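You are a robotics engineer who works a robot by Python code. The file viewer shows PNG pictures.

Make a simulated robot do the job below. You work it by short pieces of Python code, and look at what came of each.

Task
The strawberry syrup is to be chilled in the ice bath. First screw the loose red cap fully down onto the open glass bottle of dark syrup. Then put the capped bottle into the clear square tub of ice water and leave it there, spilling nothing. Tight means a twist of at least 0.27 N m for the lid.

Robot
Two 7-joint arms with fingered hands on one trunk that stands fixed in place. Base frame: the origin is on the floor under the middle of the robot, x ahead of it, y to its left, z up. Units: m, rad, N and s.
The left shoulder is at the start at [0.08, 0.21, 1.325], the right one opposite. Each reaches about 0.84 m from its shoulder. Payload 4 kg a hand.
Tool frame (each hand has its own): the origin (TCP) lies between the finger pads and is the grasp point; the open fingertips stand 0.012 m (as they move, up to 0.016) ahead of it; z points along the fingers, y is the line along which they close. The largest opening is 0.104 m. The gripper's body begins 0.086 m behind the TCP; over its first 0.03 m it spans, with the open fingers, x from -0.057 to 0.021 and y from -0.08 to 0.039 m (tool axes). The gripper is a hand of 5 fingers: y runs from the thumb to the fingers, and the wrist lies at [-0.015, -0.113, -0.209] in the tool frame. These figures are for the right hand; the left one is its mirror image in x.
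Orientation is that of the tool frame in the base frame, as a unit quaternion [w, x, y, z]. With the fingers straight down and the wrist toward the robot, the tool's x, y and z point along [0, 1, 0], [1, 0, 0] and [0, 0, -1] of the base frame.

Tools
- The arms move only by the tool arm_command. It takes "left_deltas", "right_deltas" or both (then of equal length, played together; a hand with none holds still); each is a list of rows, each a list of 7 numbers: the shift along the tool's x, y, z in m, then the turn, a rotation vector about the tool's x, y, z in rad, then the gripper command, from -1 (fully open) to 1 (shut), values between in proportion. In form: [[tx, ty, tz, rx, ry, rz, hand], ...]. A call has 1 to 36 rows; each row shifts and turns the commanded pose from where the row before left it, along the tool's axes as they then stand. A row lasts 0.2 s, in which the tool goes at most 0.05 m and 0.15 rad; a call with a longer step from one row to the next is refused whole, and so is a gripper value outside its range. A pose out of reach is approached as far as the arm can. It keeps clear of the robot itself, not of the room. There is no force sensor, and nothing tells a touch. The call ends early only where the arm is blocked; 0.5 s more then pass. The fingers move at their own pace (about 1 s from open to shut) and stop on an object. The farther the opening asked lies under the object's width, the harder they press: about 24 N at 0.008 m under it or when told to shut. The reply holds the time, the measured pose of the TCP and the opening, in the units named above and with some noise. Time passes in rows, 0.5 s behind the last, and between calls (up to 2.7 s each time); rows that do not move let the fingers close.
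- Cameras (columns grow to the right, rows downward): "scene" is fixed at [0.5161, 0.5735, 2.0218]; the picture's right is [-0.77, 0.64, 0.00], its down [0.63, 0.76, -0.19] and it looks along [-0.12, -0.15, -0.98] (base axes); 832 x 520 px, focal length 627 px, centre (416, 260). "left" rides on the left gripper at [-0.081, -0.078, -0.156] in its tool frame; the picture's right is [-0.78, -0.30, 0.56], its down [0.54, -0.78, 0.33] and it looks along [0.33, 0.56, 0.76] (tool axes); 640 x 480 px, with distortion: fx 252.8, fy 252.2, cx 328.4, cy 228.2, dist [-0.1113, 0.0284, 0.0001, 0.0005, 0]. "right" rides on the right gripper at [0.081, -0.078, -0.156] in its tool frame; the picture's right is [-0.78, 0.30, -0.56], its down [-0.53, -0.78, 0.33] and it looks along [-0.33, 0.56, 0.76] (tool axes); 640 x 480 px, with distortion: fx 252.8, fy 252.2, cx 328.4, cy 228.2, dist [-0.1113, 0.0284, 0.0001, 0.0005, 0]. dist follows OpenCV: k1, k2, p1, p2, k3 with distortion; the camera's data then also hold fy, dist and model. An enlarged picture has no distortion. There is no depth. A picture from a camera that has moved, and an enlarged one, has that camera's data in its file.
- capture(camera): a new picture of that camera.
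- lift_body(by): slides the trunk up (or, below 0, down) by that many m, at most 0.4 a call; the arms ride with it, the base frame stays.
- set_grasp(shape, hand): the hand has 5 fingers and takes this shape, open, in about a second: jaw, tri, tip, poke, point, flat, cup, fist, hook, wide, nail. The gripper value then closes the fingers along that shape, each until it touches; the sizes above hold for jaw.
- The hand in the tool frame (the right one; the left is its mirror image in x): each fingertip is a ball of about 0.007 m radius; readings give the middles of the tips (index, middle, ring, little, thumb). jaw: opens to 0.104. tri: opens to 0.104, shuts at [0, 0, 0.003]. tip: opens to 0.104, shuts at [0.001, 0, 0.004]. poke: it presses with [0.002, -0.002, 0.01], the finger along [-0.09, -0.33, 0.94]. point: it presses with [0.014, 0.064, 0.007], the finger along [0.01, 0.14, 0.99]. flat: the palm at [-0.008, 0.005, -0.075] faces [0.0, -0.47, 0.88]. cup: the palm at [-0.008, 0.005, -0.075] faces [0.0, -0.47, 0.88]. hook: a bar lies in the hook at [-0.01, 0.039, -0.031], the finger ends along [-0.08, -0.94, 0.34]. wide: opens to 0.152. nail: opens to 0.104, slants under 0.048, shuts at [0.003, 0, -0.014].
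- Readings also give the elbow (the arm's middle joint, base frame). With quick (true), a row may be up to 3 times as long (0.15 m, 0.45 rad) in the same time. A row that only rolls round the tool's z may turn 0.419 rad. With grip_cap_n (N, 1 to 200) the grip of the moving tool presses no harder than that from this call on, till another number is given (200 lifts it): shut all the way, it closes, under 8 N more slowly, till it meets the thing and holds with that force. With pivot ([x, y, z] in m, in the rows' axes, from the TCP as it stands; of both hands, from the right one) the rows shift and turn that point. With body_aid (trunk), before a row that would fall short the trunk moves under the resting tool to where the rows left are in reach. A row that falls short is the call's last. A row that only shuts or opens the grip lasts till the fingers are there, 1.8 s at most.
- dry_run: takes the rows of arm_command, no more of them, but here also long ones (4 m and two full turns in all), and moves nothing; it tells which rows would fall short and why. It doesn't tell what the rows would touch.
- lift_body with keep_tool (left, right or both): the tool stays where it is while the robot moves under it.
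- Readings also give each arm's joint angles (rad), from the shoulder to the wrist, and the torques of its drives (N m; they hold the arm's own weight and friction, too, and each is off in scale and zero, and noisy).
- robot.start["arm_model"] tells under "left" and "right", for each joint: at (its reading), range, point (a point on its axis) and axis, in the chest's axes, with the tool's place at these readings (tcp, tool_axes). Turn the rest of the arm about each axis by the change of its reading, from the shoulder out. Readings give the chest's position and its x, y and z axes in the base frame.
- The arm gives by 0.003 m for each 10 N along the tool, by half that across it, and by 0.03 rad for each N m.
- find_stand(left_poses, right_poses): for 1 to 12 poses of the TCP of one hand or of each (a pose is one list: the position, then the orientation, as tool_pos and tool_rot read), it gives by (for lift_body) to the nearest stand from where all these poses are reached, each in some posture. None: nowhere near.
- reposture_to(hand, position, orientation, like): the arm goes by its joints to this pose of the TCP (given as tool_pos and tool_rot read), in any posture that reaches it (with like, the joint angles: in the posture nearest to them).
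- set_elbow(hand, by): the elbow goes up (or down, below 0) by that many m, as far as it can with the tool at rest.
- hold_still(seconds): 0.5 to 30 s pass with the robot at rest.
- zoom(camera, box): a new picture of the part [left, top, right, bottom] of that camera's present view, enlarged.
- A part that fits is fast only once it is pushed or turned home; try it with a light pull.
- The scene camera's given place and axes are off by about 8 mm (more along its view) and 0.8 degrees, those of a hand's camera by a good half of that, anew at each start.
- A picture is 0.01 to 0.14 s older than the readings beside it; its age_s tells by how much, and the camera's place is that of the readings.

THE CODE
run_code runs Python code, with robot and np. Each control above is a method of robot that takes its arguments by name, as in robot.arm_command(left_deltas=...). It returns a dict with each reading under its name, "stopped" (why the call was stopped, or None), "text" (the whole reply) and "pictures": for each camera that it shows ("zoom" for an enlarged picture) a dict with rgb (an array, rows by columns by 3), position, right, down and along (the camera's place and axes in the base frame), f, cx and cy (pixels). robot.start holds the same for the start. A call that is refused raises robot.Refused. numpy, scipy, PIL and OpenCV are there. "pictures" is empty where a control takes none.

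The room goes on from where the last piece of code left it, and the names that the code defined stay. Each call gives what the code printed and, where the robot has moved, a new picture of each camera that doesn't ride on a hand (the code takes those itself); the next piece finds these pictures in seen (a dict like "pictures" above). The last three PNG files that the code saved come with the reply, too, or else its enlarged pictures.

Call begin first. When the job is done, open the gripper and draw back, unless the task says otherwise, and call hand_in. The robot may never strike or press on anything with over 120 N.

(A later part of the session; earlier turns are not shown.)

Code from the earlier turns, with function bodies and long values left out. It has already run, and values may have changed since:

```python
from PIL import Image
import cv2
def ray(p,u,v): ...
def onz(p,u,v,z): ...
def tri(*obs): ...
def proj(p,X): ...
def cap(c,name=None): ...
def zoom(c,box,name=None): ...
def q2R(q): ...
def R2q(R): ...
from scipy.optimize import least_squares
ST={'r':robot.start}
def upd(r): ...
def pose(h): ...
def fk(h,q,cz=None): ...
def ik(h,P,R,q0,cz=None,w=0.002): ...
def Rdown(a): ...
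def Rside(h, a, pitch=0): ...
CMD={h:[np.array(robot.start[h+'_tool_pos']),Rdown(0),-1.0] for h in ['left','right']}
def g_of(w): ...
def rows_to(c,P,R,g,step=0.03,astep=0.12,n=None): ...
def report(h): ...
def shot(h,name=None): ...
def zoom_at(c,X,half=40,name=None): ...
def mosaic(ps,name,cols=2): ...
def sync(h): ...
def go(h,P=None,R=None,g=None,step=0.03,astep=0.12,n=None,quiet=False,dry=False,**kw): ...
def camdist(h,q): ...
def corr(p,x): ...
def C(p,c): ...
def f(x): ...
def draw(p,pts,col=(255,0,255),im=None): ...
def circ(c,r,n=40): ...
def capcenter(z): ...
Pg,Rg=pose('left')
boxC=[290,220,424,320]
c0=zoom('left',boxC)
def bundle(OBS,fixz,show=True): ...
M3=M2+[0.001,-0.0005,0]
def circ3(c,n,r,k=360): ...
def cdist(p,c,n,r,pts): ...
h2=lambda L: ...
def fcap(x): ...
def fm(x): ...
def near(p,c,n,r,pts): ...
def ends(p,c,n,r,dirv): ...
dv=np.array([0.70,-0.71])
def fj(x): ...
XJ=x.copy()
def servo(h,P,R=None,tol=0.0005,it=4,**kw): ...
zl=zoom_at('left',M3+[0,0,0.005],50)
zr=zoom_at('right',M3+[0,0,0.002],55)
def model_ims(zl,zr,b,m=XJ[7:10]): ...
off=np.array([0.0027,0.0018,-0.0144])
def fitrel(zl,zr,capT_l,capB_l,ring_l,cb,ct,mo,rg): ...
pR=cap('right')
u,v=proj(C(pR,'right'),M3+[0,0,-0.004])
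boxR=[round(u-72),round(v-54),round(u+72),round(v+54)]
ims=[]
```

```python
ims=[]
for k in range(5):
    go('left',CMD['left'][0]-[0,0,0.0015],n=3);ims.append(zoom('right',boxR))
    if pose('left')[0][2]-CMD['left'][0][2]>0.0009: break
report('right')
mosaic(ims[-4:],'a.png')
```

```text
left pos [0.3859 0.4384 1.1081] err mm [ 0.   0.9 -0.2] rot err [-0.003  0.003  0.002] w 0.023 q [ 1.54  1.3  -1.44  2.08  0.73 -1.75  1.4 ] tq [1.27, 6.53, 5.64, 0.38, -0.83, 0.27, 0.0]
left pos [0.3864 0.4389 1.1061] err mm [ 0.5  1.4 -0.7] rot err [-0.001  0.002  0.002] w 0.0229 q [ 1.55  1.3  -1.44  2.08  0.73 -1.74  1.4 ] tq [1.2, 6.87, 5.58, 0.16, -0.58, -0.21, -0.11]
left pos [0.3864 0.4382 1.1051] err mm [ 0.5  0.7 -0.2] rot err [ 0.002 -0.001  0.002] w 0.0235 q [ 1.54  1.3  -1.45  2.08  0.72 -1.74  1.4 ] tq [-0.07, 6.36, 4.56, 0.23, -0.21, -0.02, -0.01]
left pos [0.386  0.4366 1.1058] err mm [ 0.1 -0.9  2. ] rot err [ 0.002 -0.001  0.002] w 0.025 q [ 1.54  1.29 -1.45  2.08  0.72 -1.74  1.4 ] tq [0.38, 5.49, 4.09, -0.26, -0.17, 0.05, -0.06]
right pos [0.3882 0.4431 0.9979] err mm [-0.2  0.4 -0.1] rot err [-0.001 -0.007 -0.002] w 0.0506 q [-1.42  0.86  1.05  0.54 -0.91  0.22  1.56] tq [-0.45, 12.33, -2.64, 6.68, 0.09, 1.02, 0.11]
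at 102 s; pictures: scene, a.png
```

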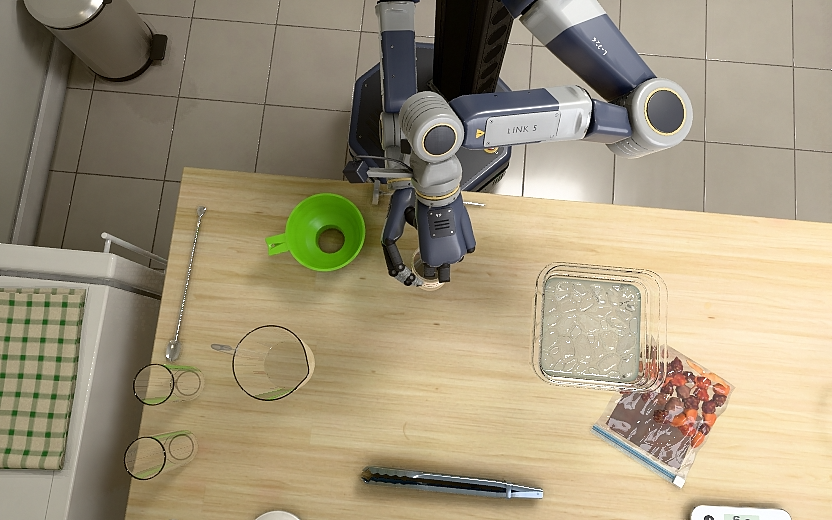

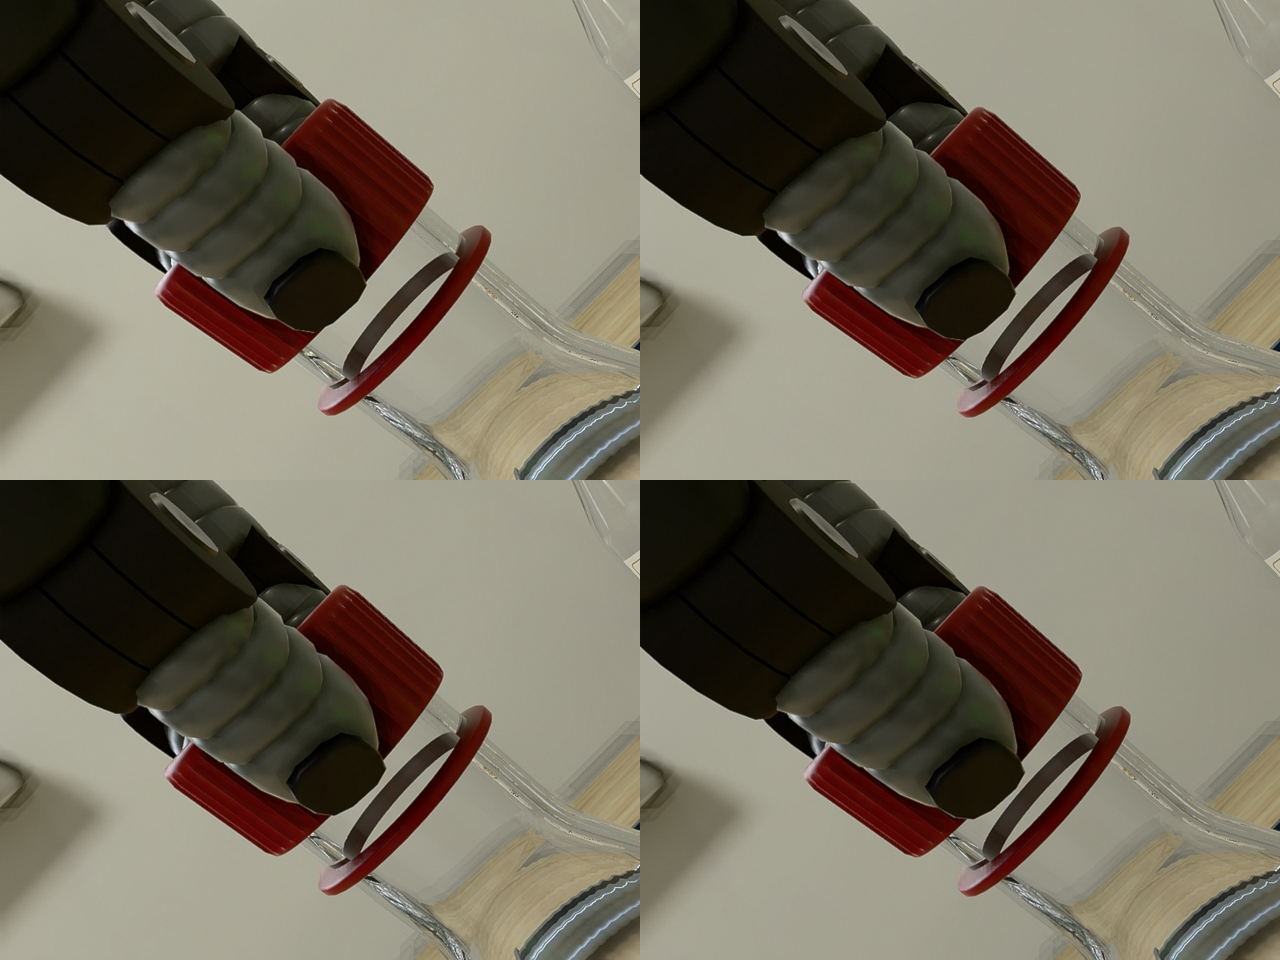

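```python
offt=np.array([0,0.0015,0])
AX=CMD['left'][0]+Rdown(60)@offt;AX[2]=0
HD=60.
def turn(a,z,g=None,rate=0.10,quiet=False,**kw):
    global HD
    c=CMD['left'];g=c[2] if g is None else g
    n=max(1,int(np.ceil(abs(np.radians(a-HD))/rate)));rows=[];cur=[c[0].copy(),c[1],g];z0=c[0][2]
    for i in range(1,n+1):
        R=Rdown(HD+(a-HD)*i/n);P=AX-R@offt;P[2]=z0+(z-z0)*i/n
        rows+=rows_to(cur,P,R,g,n=1);cur=[P,R,g]
    r=upd(robot.arm_command(left_deltas=rows,**kw))
    short=[k for k in r if 'reach' in k or 'short' in k or 'block' in k]
    if r.get('stopped') or short:
        print([(k,r[k]) for k in short]);CMD['left']=[*pose('left'),g];report('left');raise RuntimeError('stopped')
    CMD['left']=cur;HD=a
    if not quiet:
        print('HD',a,'camdist %.3f'%camdist('left',np.array(r['left_joint angles'])),'elbow',r['left_elbow'],end=' ');report('left')
    return r
print(AX)
ims=[];il=[zoom('left',boxC)]
for a,z in [(30,1.1042),(0,1.1039),(-20,1.1037)]:
    turn(a,z);ims.append(zoom('right',boxR));il.append(zoom('left',boxC))
report('right')
mosaic(ims,'a.png');mosaic(il,'b.png')
```

```text
[0.3866 0.4388 0.    ]
HD 30 camdist 0.115 elbow [0.0038, 0.4904, 1.2475] left pos [0.3856 0.4394 1.1057] err mm [0.3 1.4 1.5] rot err [-0.001 -0.002 -0.   ] w 0.0241 q [ 1.77  1.32 -1.45  2.08  0.94 -1.34  0.8 ] tq [2.08, 5.78, 4.86, -0.04, -0.32, 0.12, -0.18]
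HD 0 camdist 0.115 elbow [-0.0211, 0.4822, 1.2416] left pos [0.3849 0.4378 1.1058] err mm [-0.2 -1.   1.9] rot err [-0.001 -0.004  0.   ] w 0.024 q [ 1.86  1.3  -1.42  1.94  1.34 -1.15  0.04] tq [1.85, 6.0, 5.03, -0.03, 0.04, -0.17, -0.15]
HD -20 camdist 0.115 elbow [-0.0068, 0.4812, 1.2403] left pos [0.3853 0.4382 1.1055] err mm [ 0.1 -1.1  1.8] rot err [-0.001 -0.006  0.001] w 0.024 q [ 1.82  1.29 -1.38  1.79  1.6  -1.22 -0.45] tq [1.23, 6.56, 5.08, -0.04, 0.08, -0.25, -0.14]
right pos [0.3881 0.4428 0.9981] err mm [-0.3  0.1  0.1] rot err [-0.003 -0.007 -0.004] w 0.0492 q [-1.43  0.86  1.06  0.55 -0.91  0.21  1.56] tq [0.87, 12.03, -2.49, 7.08, 0.15, 0.96, 0.11]
at 106 s; pictures: scene, a.png, b.png
```

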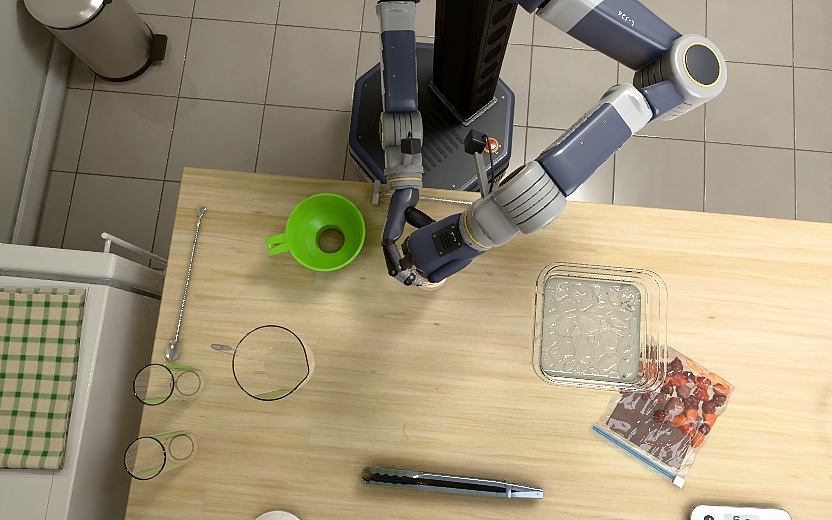

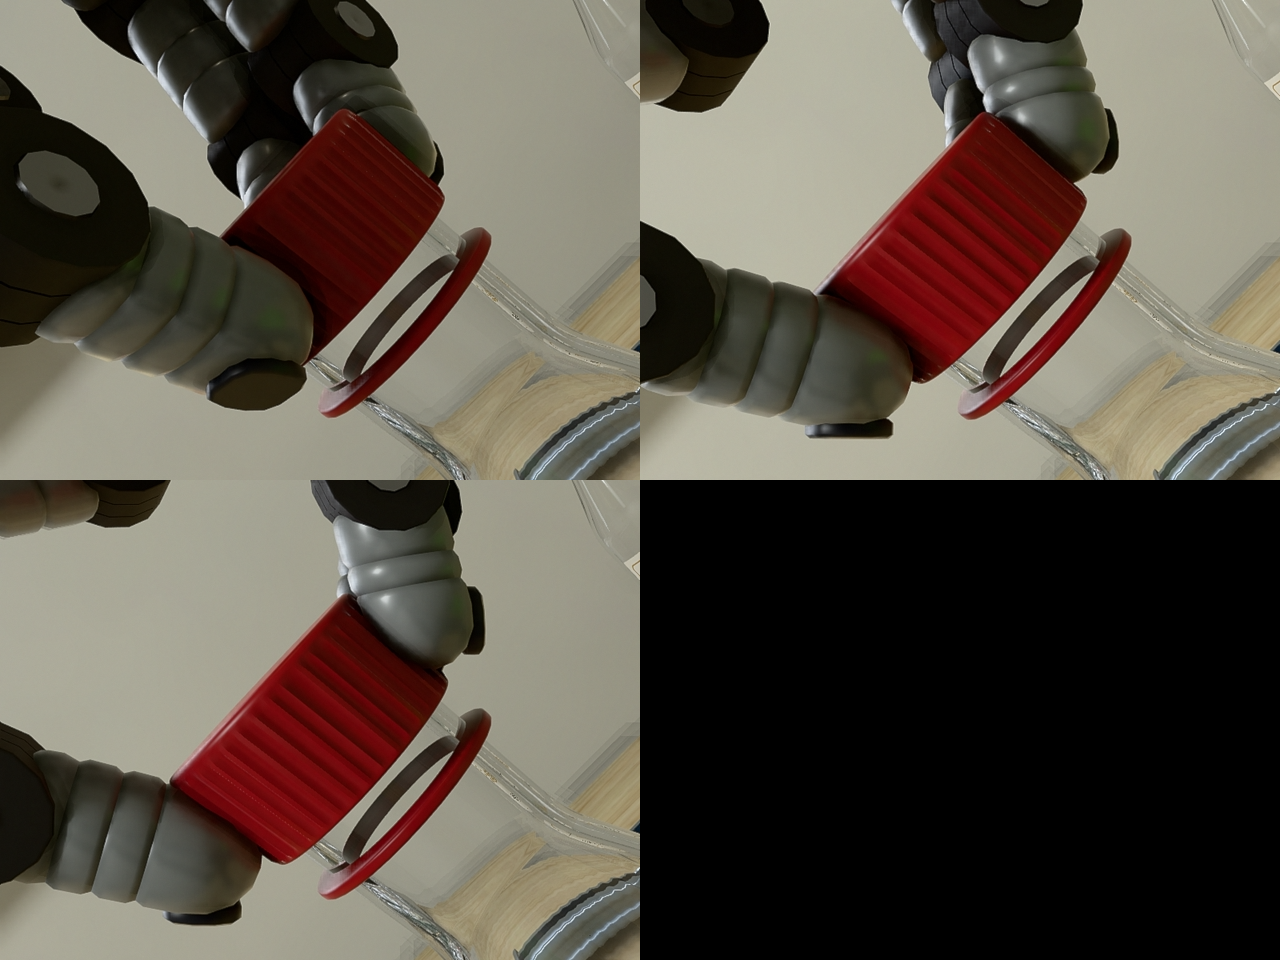

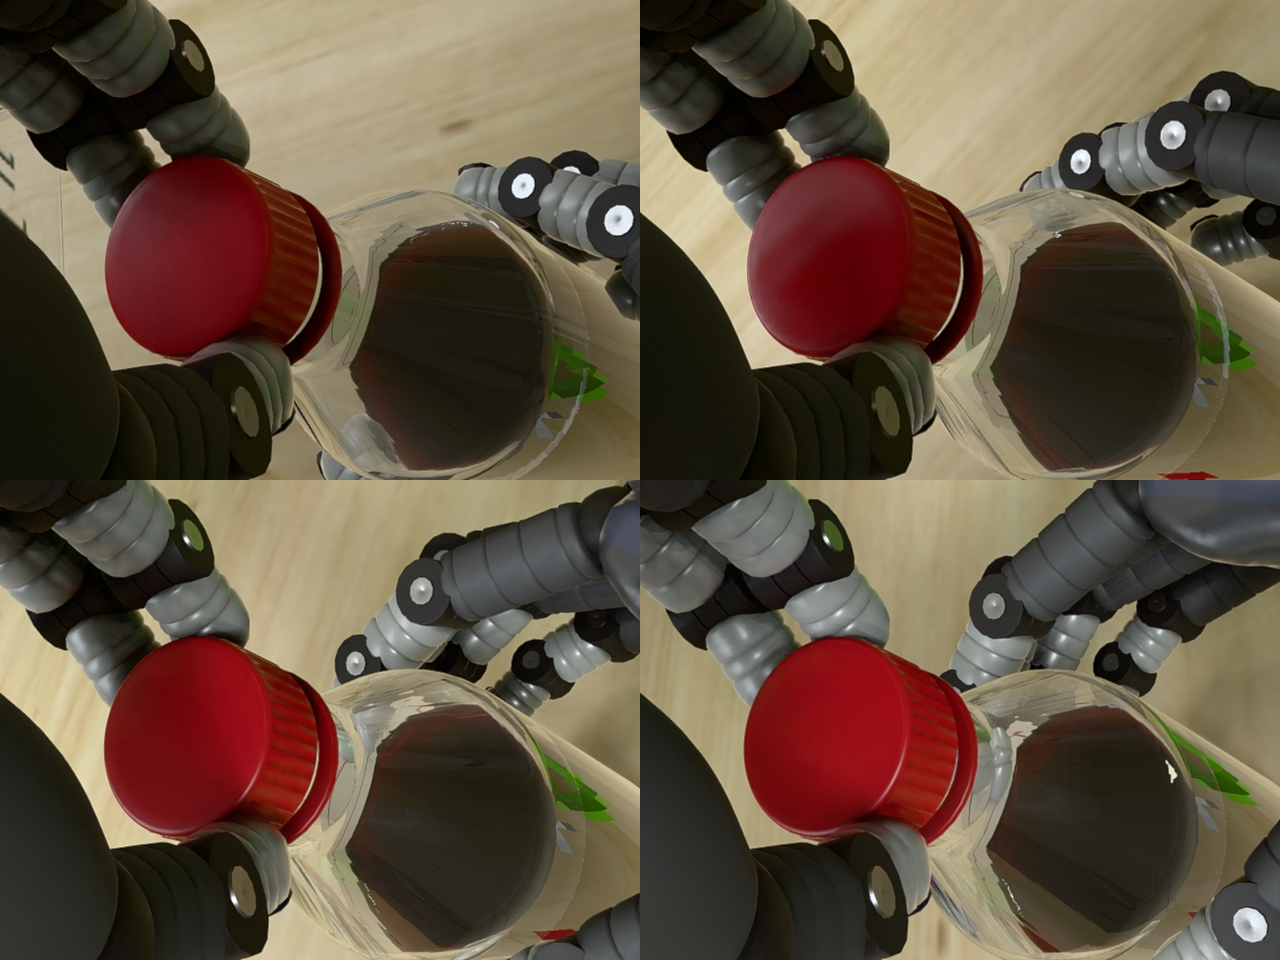

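```python
ims=[];il=[]
for a,z in [(-40,1.1035),(-55,1.1034),(-70,1.1033)]:
    r=turn(a,z);ims.append(zoom('right',boxR));il.append(zoom('left',boxC))
    if camdist('left',np.array(r['left_joint angles']))<0.10: break
report('right')
mosaic([ims[-1],il[-1]],'a.png')
```

```text
HD -40 camdist 0.101 elbow [0.0154, 0.4921, 1.2406] left pos [0.3866 0.4383 1.1039] err mm [ 1.1 -1.4  0.4] rot err [-0.005 -0.003  0.001] w 0.0239 q [ 1.72  1.3  -1.34  1.62  1.79 -1.37 -0.85] tq [1.29, 7.31, 5.25, -0.02, 0.07, -0.33, -0.11]
HD -55 camdist 0.083 elbow [0.0428, 0.494, 1.2461] left pos [0.387  0.4381 1.1038] err mm [ 1.2 -1.9  0.4] rot err [-0.002 -0.001 -0.002] w 0.0239 q [ 1.64  1.31 -1.32  1.5   1.87 -1.51 -1.12] tq [1.78, 7.99, 5.27, 0.64, 0.23, -0.47, -0.05]
right pos [0.3882 0.4428 0.998 ] err mm [-0.2  0.1  0. ] rot err [ 0.    -0.008 -0.003] w 0.0491 q [-1.43  0.86  1.06  0.55 -0.91  0.22  1.55] tq [1.1, 11.78, -2.62, 7.02, 0.07, 0.87, 0.14]
at 108 s; pictures: scene, a.png
```

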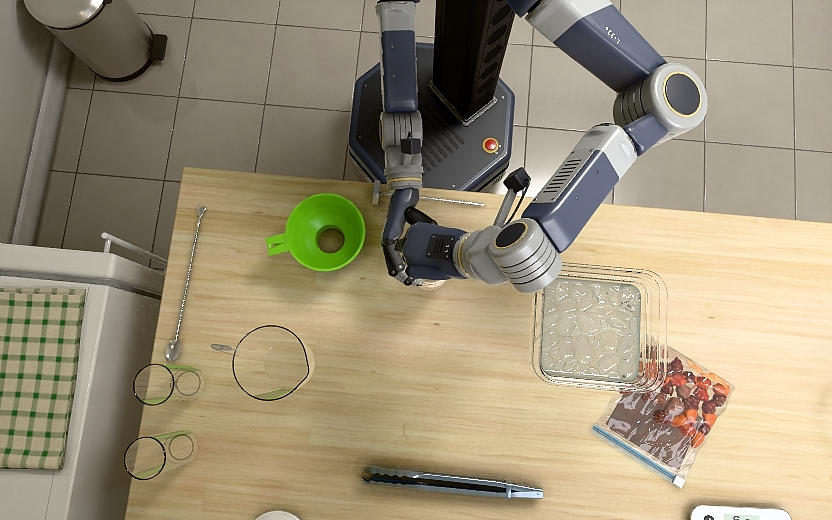

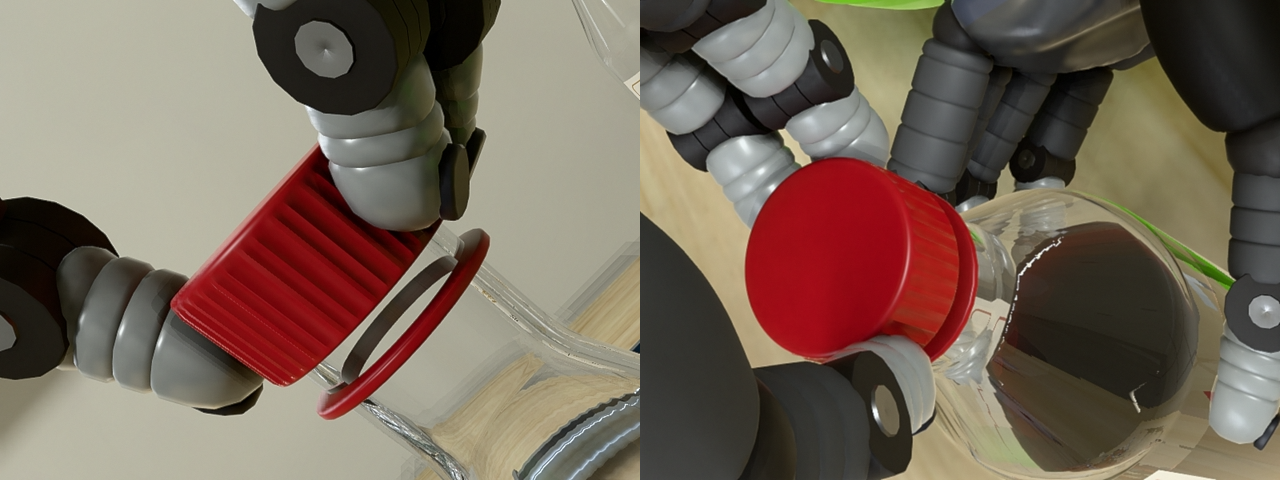

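```python
def regrip(zc,a=60,capn=12):
    go('left',np.r_[CMD['left'][0][:2],zc],n=2,quiet=True)
    go('left',g=g_of(0.052),n=3,quiet=True)
    turn(20,zc,rate=0.14,quiet=True);free=zoom('right',boxR)
    turn(a,zc,rate=0.14)
    go('left',g=g_of(0.040),n=1,quiet=True)
    go('left',g=1.0,n=3,grip_cap_n=5,quiet=True)
    r=go('left',g=1.0,n=2,grip_cap_n=capn);print(r['left_fingertips'])
    return free
free=regrip(1.1048)
ims=[free,zoom('right',boxR)];il=[zoom('left',boxC)]
for a,z in [(25,1.1032),(-10,1.1029),(-45,1.1026)]:
    r=turn(a,z);il.append(zoom('left',boxC))
    if a<0: ims.append(zoom('right',boxR))
report('right')
mosaic(ims,'a.png');mosaic(il,'b.png')
```

```text
HD 60 camdist 0.115 elbow [0.0637, 0.5015, 1.251] left pos [0.3849 0.4369 1.1034] err mm [-1.  -0.6 -1.4] rot err [-0.004 -0.001 -0.002] w 0.0522 q [ 1.56  1.33 -1.47  2.08  0.75 -1.72  1.43] tq [0.56, 7.48, 6.19, -0.09, -0.67, 0.05, -0.07]
left pos [0.3857 0.4377 1.1035] err mm [-0.2  0.2 -1.3] rot err [ 0.003  0.005 -0.   ] w 0.0254 q [ 1.55  1.33 -1.47  2.08  0.75 -1.72  1.43] tq [0.7, 6.85, 5.82, 0.37, -0.61, 0.15, -0.08]
[[-0.009, 0.0222, 0.0043], [0.0095, 0.0192, 0.0037], [0.0254, -0.0045, -0.0647], [0.0375, -0.0051, -0.0705], [0.0002, -0.0202, 0.0031]]
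HD 25 camdist 0.115 elbow [-0.0089, 0.493, 1.2536] left pos [0.3839 0.437  1.1029] err mm [-1.4 -1.1 -0.3] rot err [ 0.001 -0.003  0.003] w 0.0267 q [ 1.8   1.34 -1.47  2.08  1.   -1.26  0.7 ] tq [1.02, 6.05, 5.23, 0.45, 0.02, 0.45, -0.1]
HD -10 camdist 0.115 elbow [-0.0143, 0.4806, 1.2403] left pos [0.3842 0.4365 1.1035] err mm [-0.9 -2.5  0.6] rot err [ 0.002  0.001 -0.002] w 0.0266 q [ 1.84  1.29 -1.4   1.87  1.48 -1.17 -0.21] tq [0.6, 6.55, 5.83, 1.19, 0.45, 0.35, -0.04]
HD -45 camdist 0.095 elbow [0.0266, 0.4914, 1.238] left pos [0.3841 0.4379 1.1017] err mm [-1.5 -1.9 -0.9] rot err [-0.003 -0.003  0.   ] w 0.0264 q [ 1.7   1.29 -1.32  1.58  1.81 -1.43 -0.95] tq [1.25, 8.33, 6.2, 0.94, 0.64, -0.41, 0.01]
right pos [0.3862 0.4421 0.9984] err mm [-2.2 -0.6  0.4] rot err [-0.001 -0.007 -0.002] w 0.0488 q [-1.43  0.86  1.05  0.56 -0.91  0.2   1.57] tq [1.97, 12.12, -2.17, 6.92, 0.18, 0.77, 0.1]
at 124 s; pictures: scene, a.png, b.png
```

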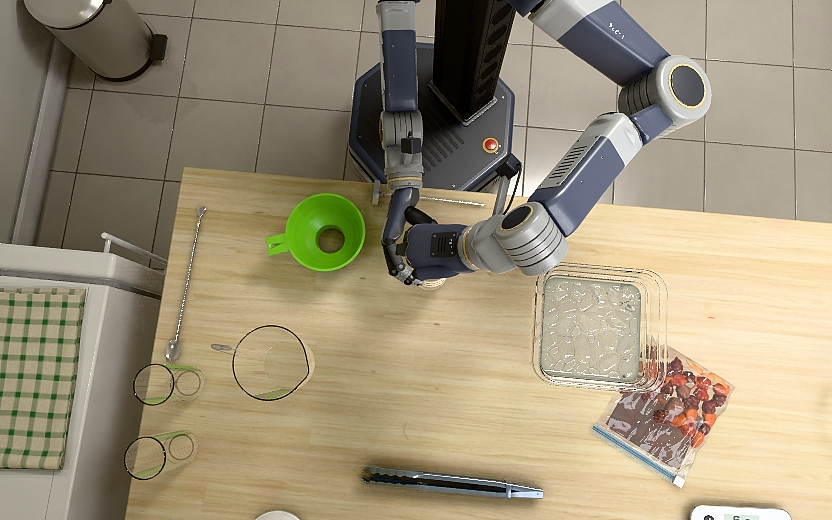

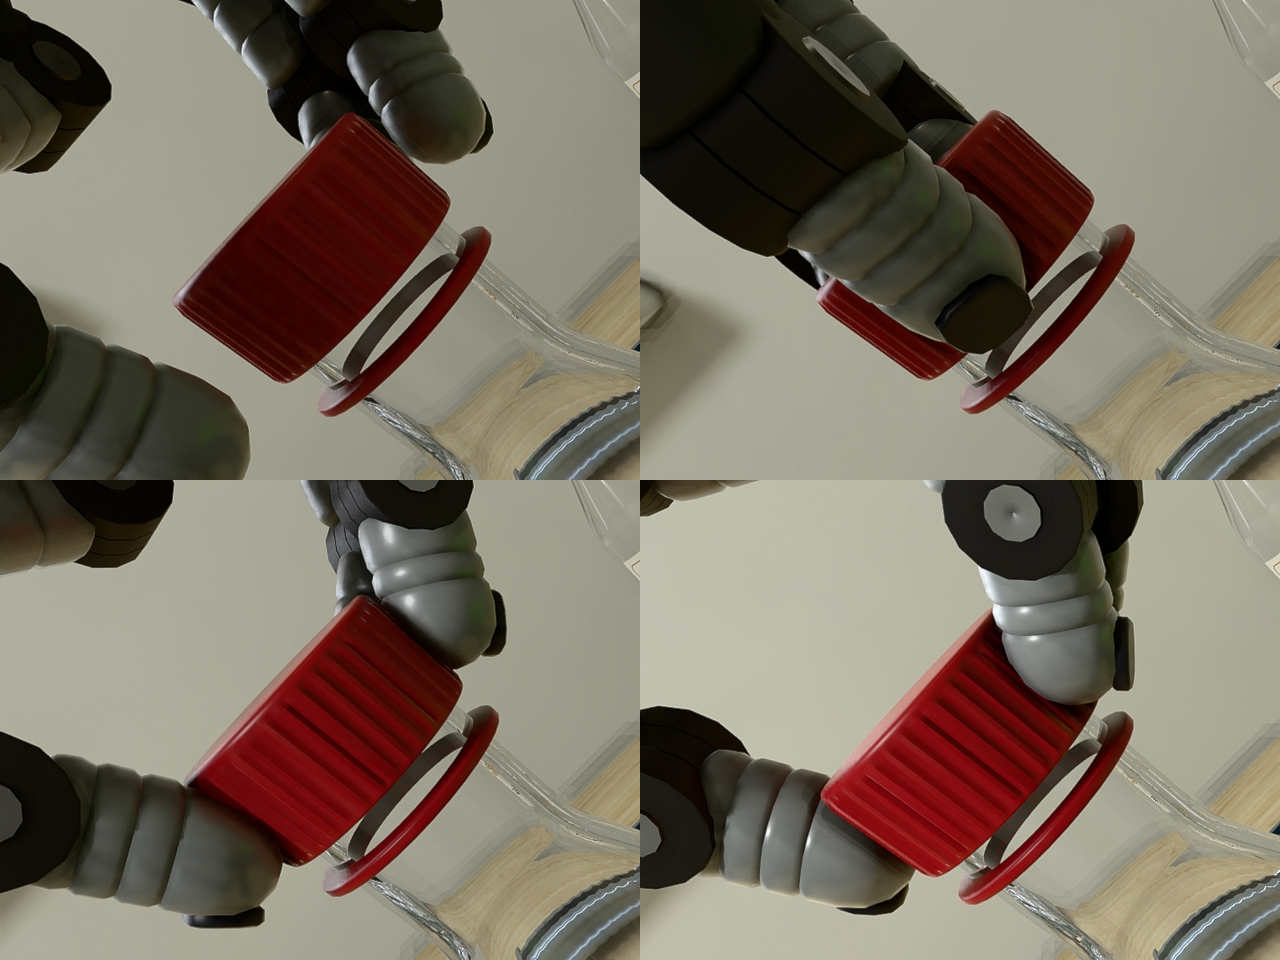

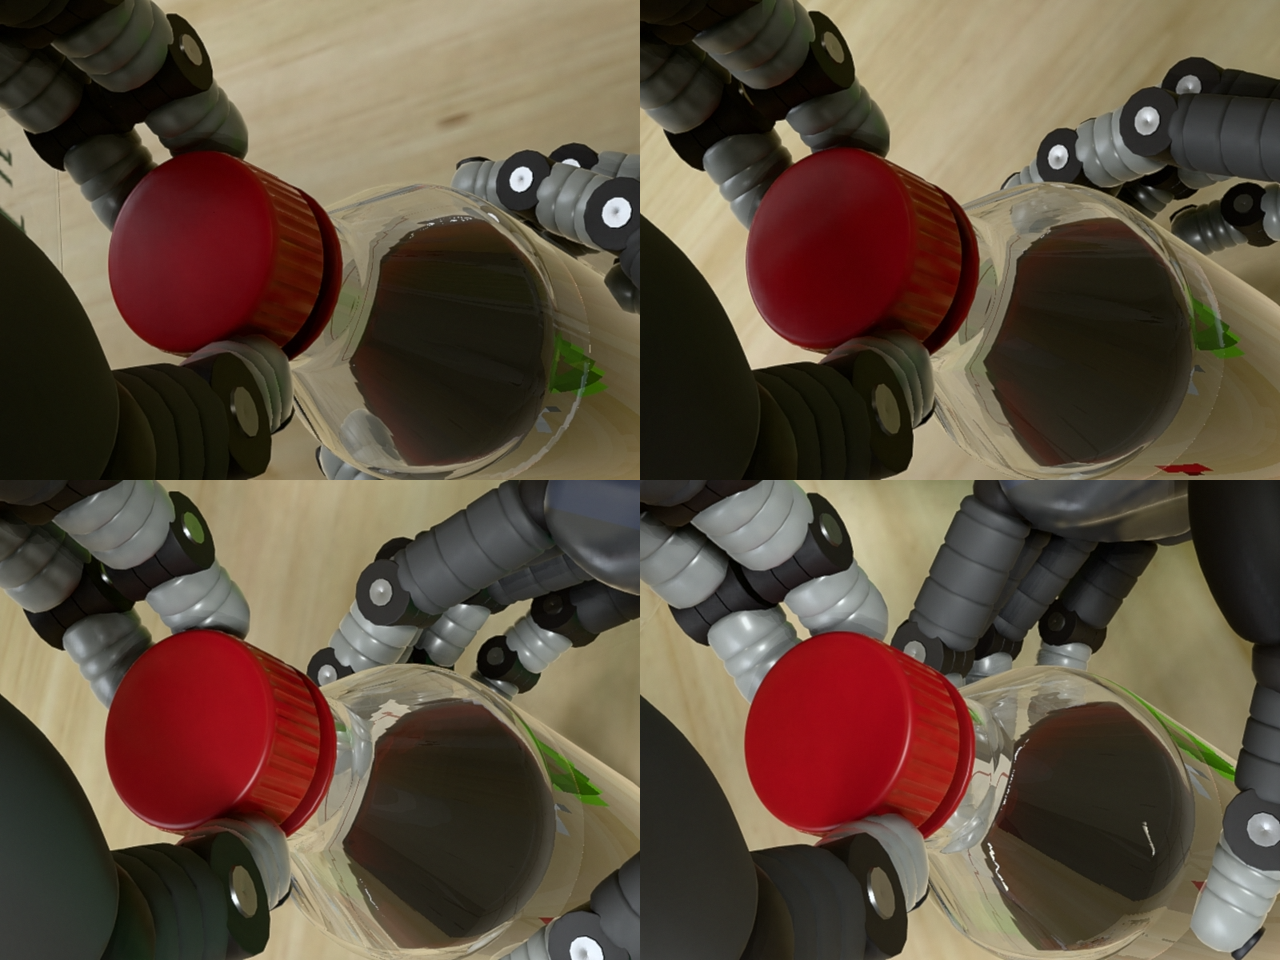

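```python
go('left',np.r_[CMD['left'][0][:2],1.1038],n=2,quiet=True)
go('left',g=g_of(0.052),n=3,quiet=True);report('right')
offt=np.array([-0.001,0.0025,0]);AX=np.array([0.3862,0.4378,0])+Rdown(60)@offt
free=regrip(1.1045)
boxK=[300,243,380,303]
ims=[free];il=[zoom('left',boxK)];LOG=[]
for a,z in [(45,1.1030),(30,1.1028),(15,1.1027),(0,1.1026),(-15,1.1025)]:
    r=turn(a,z);il.append(zoom('left',boxK));ims.append(zoom('right',boxR));print('   R',r['right_joint torques'])
report('right')
mosaic(ims,'a.png',3);mosaic(il,'b.png',3)
```

```text
right pos [0.388  0.4418 0.9981] err mm [-0.4 -0.9  0.1] rot err [-0.002 -0.005  0.001] w 0.0491 q [-1.43  0.86  1.04  0.56 -0.91  0.2   1.57] tq [-0.35, 12.48, -2.86, 5.84, 0.06, 1.03, 0.08]
HD 60 camdist 0.115 elbow [0.0667, 0.504, 1.2501] left pos [0.3852 0.4365 1.105 ] err mm [-1.  -1.3  0.5] rot err [0.001 0.004 0.004] w 0.0515 q [ 1.54  1.32 -1.47  2.08  0.74 -1.73  1.43] tq [1.54, 6.65, 5.93, 0.38, -0.87, 0.2, -0.09]
left pos [0.3855 0.4361 1.1051] err mm [-0.7 -1.7  0.6] rot err [ 0.  0. -0.] w 0.0259 q [ 1.55  1.32 -1.47  2.08  0.74 -1.73  1.43] tq [0.61, 7.57, 5.69, 0.28, -0.62, 0.08, -0.04]
[[-0.0088, 0.0201, 0.0036], [0.0088, 0.0195, 0.0042], [0.0258, -0.004, -0.0647], [0.0369, -0.0051, -0.07], [0.0003, -0.0209, 0.0034]]
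HD 45 camdist 0.115 elbow [0.0303, 0.4993, 1.2489] left pos [0.3848 0.4364 1.1047] err mm [-1.  -2.   1.7] rot err [0.003 0.001 0.001] w 0.0251 q [ 1.67  1.31 -1.47  2.1   0.8  -1.52  1.13] tq [0.39, 5.64, 5.17, 0.64, -0.31, 0.24, -0.06]
   R [0.08, 12.83, -2.67, 6.14, 0.03, 0.95, 0.05]
HD 30 camdist 0.115 elbow [0.0054, 0.4877, 1.2484] left pos [0.3839 0.4376 1.1035] err mm [-1.8 -1.5  0.7] rot err [ 0.007  0.    -0.   ] w 0.0252 q [ 1.77  1.32 -1.47  2.09  0.93 -1.33  0.81] tq [1.42, 6.01, 5.34, 0.04, -0.16, 0.37, -0.19]
   R [0.29, 12.67, -2.22, 5.92, 0.08, 1.0, 0.07]
HD 15 camdist 0.115 elbow [-0.0161, 0.4839, 1.2519] left pos [0.386  0.4382 1.1027] err mm [ 0.4 -1.6  0. ] rot err [ 0.005 -0.004  0.005] w 0.0253 q [ 1.84  1.32 -1.47  2.03  1.11 -1.18  0.45] tq [0.95, 5.77, 5.43, 0.75, 0.02, 0.44, -0.24]
   R [0.15, 12.5, -2.73, 6.53, 0.11, 0.94, 0.13]
HD 0 camdist 0.115 elbow [-0.0179, 0.4824, 1.2406] left pos [0.3848 0.4388 1.1025] err mm [-1.  -1.7 -0.1] rot err [ 0.    -0.006  0.006] w 0.0245 q [ 1.86  1.3  -1.43  1.94  1.34 -1.14  0.04] tq [1.43, 6.62, 6.15, 0.58, 0.16, 0.39, -0.23]
   R [0.05, 12.7, -2.82, 6.69, 0.06, 0.94, 0.17]
HD -15 camdist 0.115 elbow [-0.0112, 0.4778, 1.2374] left pos [0.3857 0.4417 1.1031] err mm [-0.5  0.6  0.6] rot err [ 0.001 -0.002  0.005] w 0.0232 q [ 1.83  1.29 -1.39  1.82  1.54 -1.19 -0.34] tq [-0.06, 6.28, 5.41, 1.7, 0.7, -0.39, -0.17]
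   R [0.56, 13.04, -2.16, 6.58, 0.14, 0.83, 0.09]
right pos [0.3861 0.4414 0.9975] err mm [-2.3 -1.3 -0.5] rot err [ 0.001 -0.007 -0.004] w 0.049 q [-1.43  0.85  1.02  0.57 -0.88  0.2   1.56] tq [0.56, 13.04, -2.16, 6.58, 0.14, 0.83, 0.09]
at 139 s; pictures: scene, a.png, b.png
```

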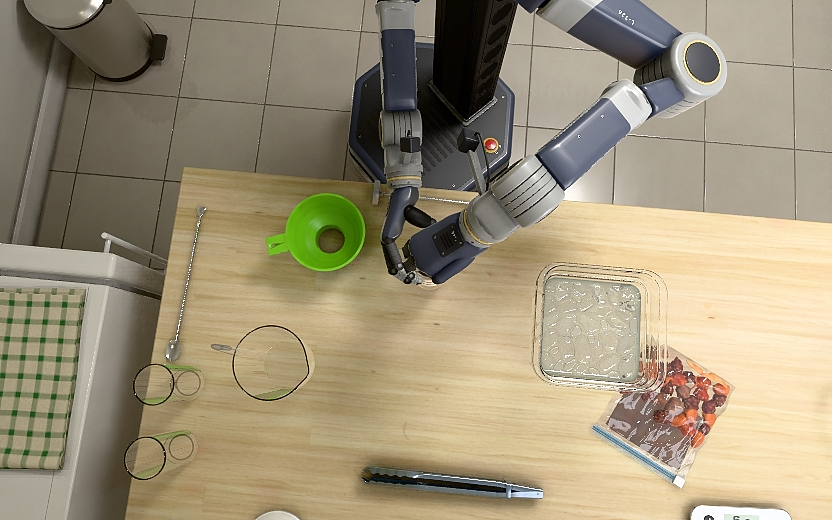

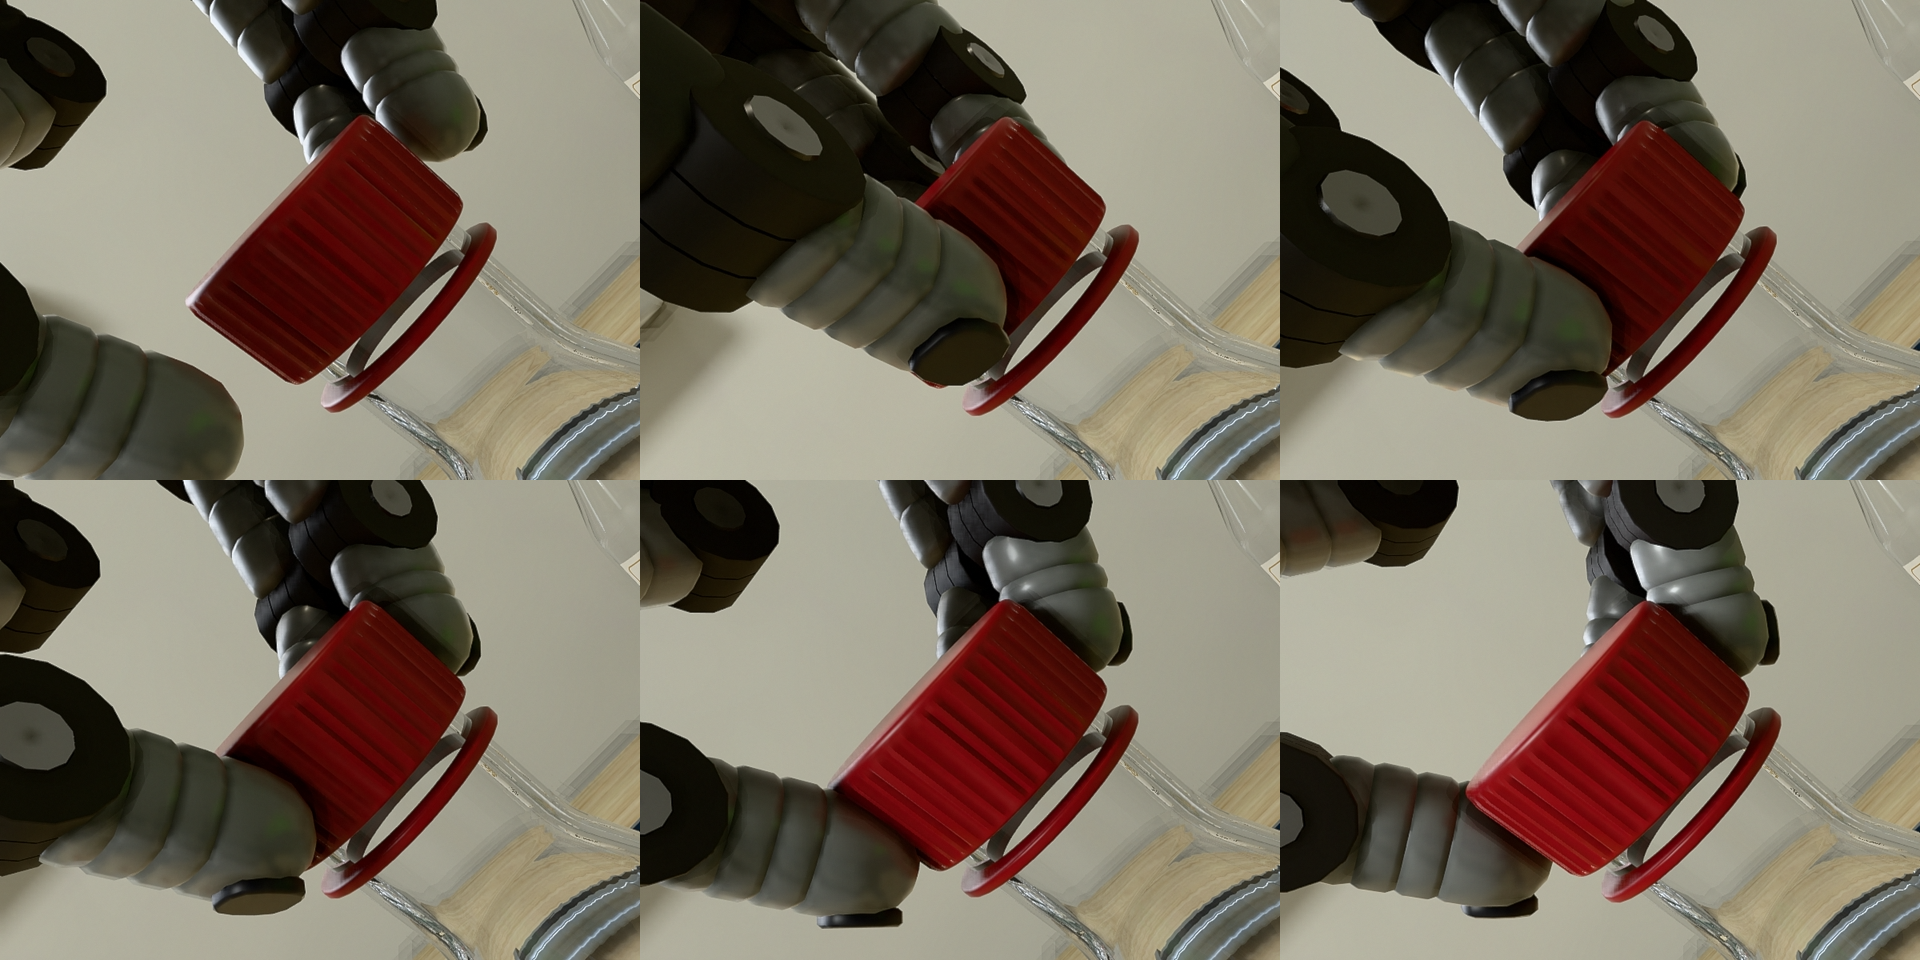

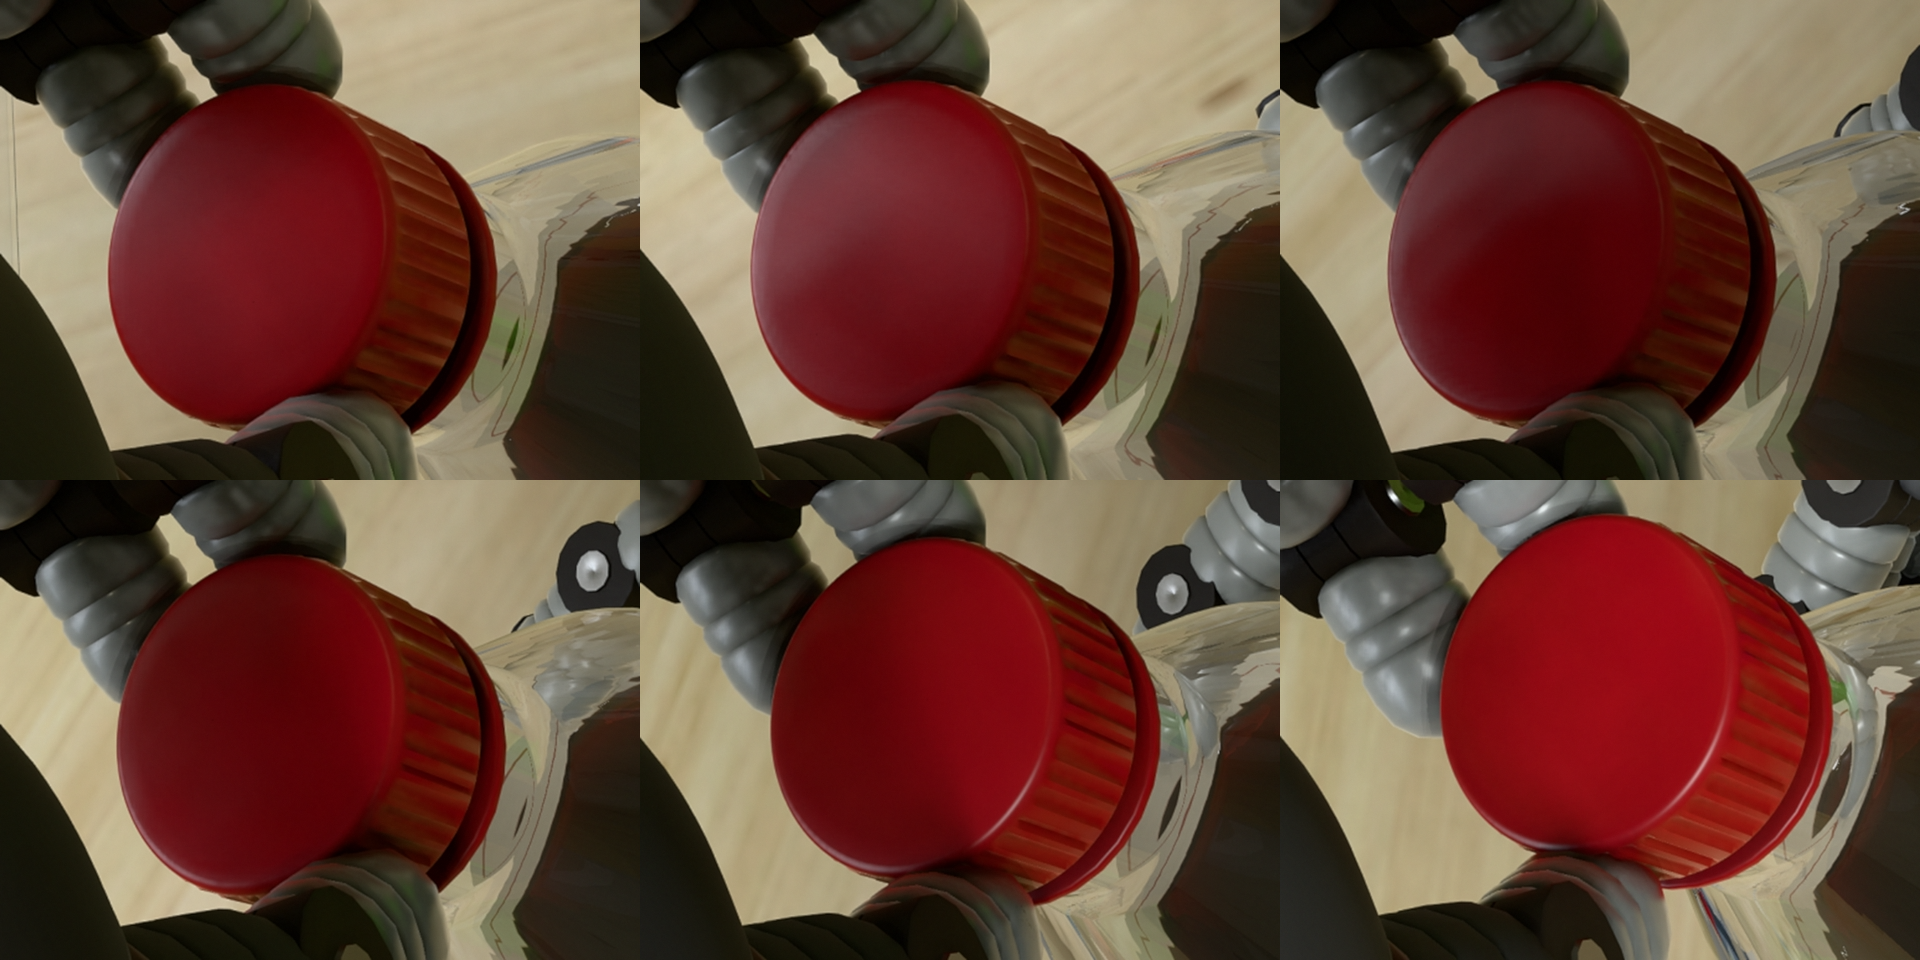

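```python
def avg(n=6):
    L=[];Rr=[]
    for k in range(n):
        r=upd(robot.hold_still(seconds=0.5));L.append(r['left_joint torques']);Rr.append(r['right_joint torques'])
    return np.mean(L,0),np.mean(Rr,0)
def wrench(h,dt,pt):
    q=np.array(ST['r'][h+'_joint angles']);_,_,pts,axs=fk(h,q)
    J=np.array([np.r_[np.cross(a,pt-p),a] for p,a in zip(pts,axs)])
    W=1/np.array([.35,.35,.3,.3,.07,.07,.035])
    x=np.linalg.lstsq(J*W[:,None],dt*W,rcond=None)[0]
    sd=np.sqrt(np.diag(np.linalg.inv((J*W[:,None]).T@(J*W[:,None]))))
    return x,sd
print(ST['r']['left_fingertips'])
boxB=[280,215,440,335]
b0=zoom('right',boxB)
A=avg()
go('left',g=g_of(0.056),n=3)
B=avg();report('right')
ptc=np.array([0.3875,0.4405,1.097])
print(A[0]-B[0],wrench('left',A[0]-B[0],ptc));print(A[1]-B[1],wrench('right',A[1]-B[1],ptc))
mosaic([b0,zoom('right',boxB),zoom('right',boxR),zoom('left',boxC)],'a.png')
```

```text
[[-0.0104, 0.0212, 0.0051], [0.009, 0.0143, 0.0019], [0.0258, -0.004, -0.0647], [0.0369, -0.0051, -0.07], [0.0005, -0.0175, 0.0021]]
left pos [0.3853 0.4379 1.1024] err mm [-0.9 -3.2 -0.1] rot err [-0.002  0.003 -0.002] w 0.0563 q [ 1.83  1.29 -1.39  1.83  1.54 -1.2  -0.34] tq [0.95, 7.52, 6.41, 0.51, 0.17, 0.91, -0.01]
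right pos [0.3864 0.4419 0.9981] err mm [-2.  -0.8  0.1] rot err [ 0.002 -0.003 -0.001] w 0.0487 q [-1.42  0.85  1.01  0.56 -0.88  0.2   1.57] tq [-0.46, 13.11, -2.77, 6.36, 0.06, 1.18, 0.12]
[-0.5317 -0.4967 -1.1217  1.115   0.5617 -1.155  -0.04  ] (array([-2.5813, -2.858 , -0.067 ,  0.1206,  0.4719, -0.1936]), array([1.4538, 1.0042, 1.0091, 0.2283, 0.3679, 0.1648]))
[ 1.2867 -0.0367  0.0167 -0.2917  0.0017 -0.3133  0.0183] (array([ 5.3705,  4.8578, -2.9457,  0.7127, -0.4631,  0.75  ]), array([1.7917, 2.9966, 1.8548, 0.5968, 0.3377, 0.5876]))
at 147 s; pictures: scene, a.png
```

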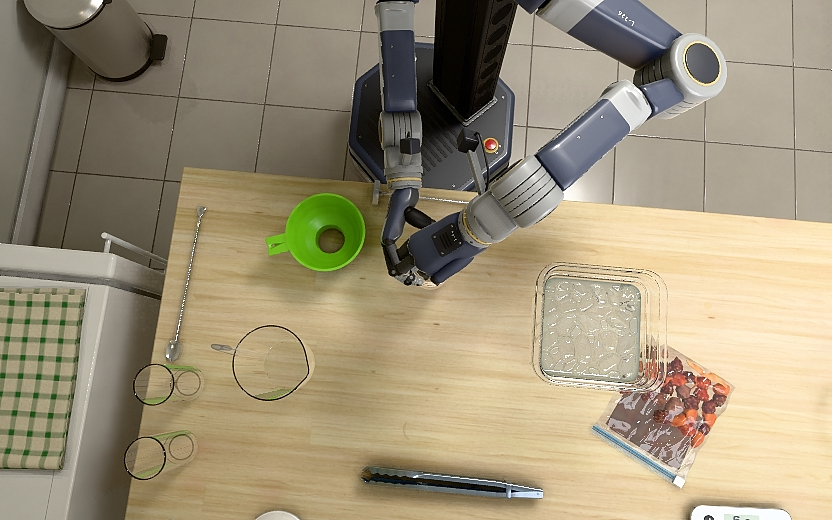

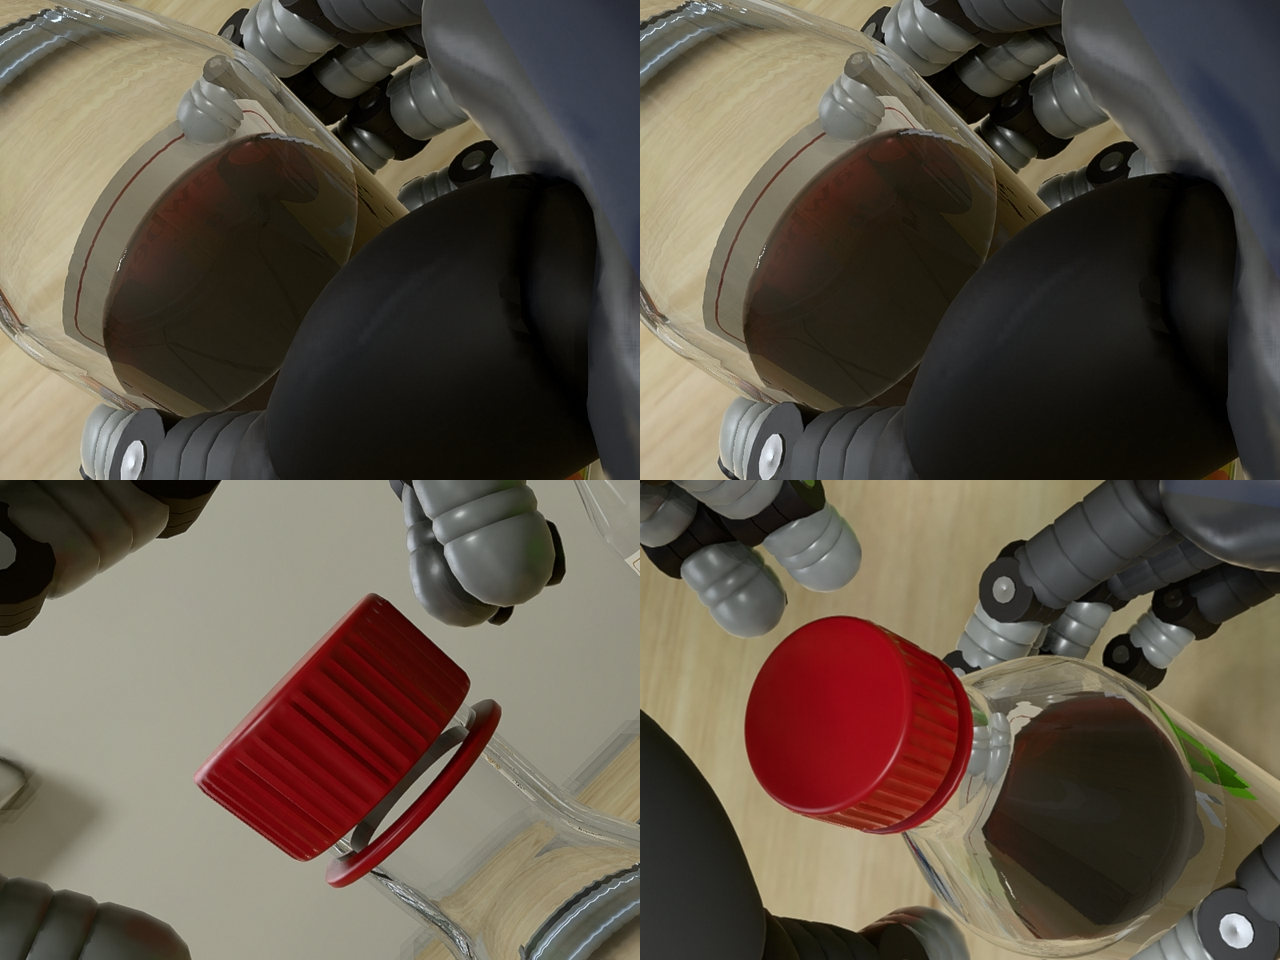

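```python
turn(45,1.1035,rate=0.14)
zl=zoom('left',boxK);zr=zoom('right',boxR)
def captop_left(z,ztop):
    # far-side silhouette of the cap's top, fitted by a circle of known radius at height ztop
    im=z['rgb'].astype(float);r,g,b=im[...,0],im[...,1],im[...,2]
    m=((r>45)&(r>1.75*g)).astype(np.uint8);m=cv2.morphologyEx(m,cv2.MORPH_OPEN,np.ones((5,5),np.uint8))
    cs,_=cv2.findContours(m,cv2.RETR_EXTERNAL,cv2.CHAIN_APPROX_NONE);c=max(cs,key=cv2.contourArea)[:,0].astype(float)
    p=C(z,'left');X=np.array([onz(p,u,v,ztop)[:2] for u,v in c[::3]])
    away=X.mean(0)-p['position'][:2];away/=np.linalg.norm(away)
    c0=X[np.argmax(X@away)]-away*0.016
    for it in range(3):
        sel=X[((X-c0)@away)>0.003]
        c0=least_squares(lambda x:(np.linalg.norm(sel-x,axis=1)-0.0159)*1000,c0,loss='soft_l1',f_scale=0.2,x_scale=0.001).x
    return np.r_[c0,ztop],np.std(np.linalg.norm(sel-c0,axis=1))
T,sd=captop_left(zl,1.1040);P,R=pose('left');print(T,sd,'in tool',R.T@(T-P))
print('first grip, for comparison:',Rg.T@(captop_left(c0,0.9150)[0]-Pg))
mosaic([draw(C(zl,'left'),circ(T,0.0159),(0,255,0)),draw(corr(C(zr,'right'),XJ[13:]),circ(T,0.0159),(0,255,0))],'a.png')
```

```text
HD 45 camdist 0.115 elbow [0.0312, 0.4929, 1.2491] left pos [0.3867 0.4376 1.1022] err mm [ 0.9 -0.8 -1.3] rot err [ 0.005 -0.004  0.006] w 0.0563 q [ 1.67  1.31 -1.48  2.1   0.78 -1.52  1.14] tq [0.1, 7.1, 5.98, 0.66, -0.62, 0.28, -0.08]
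[0.3875 0.4371 1.104 ] 0.0009818045013696127 in tool [-0.0009  0.0002 -0.0018]
first grip, for comparison: [-0.0014  0.0011 -0.0015]
at 149 s; pictures: scene, a.png
```

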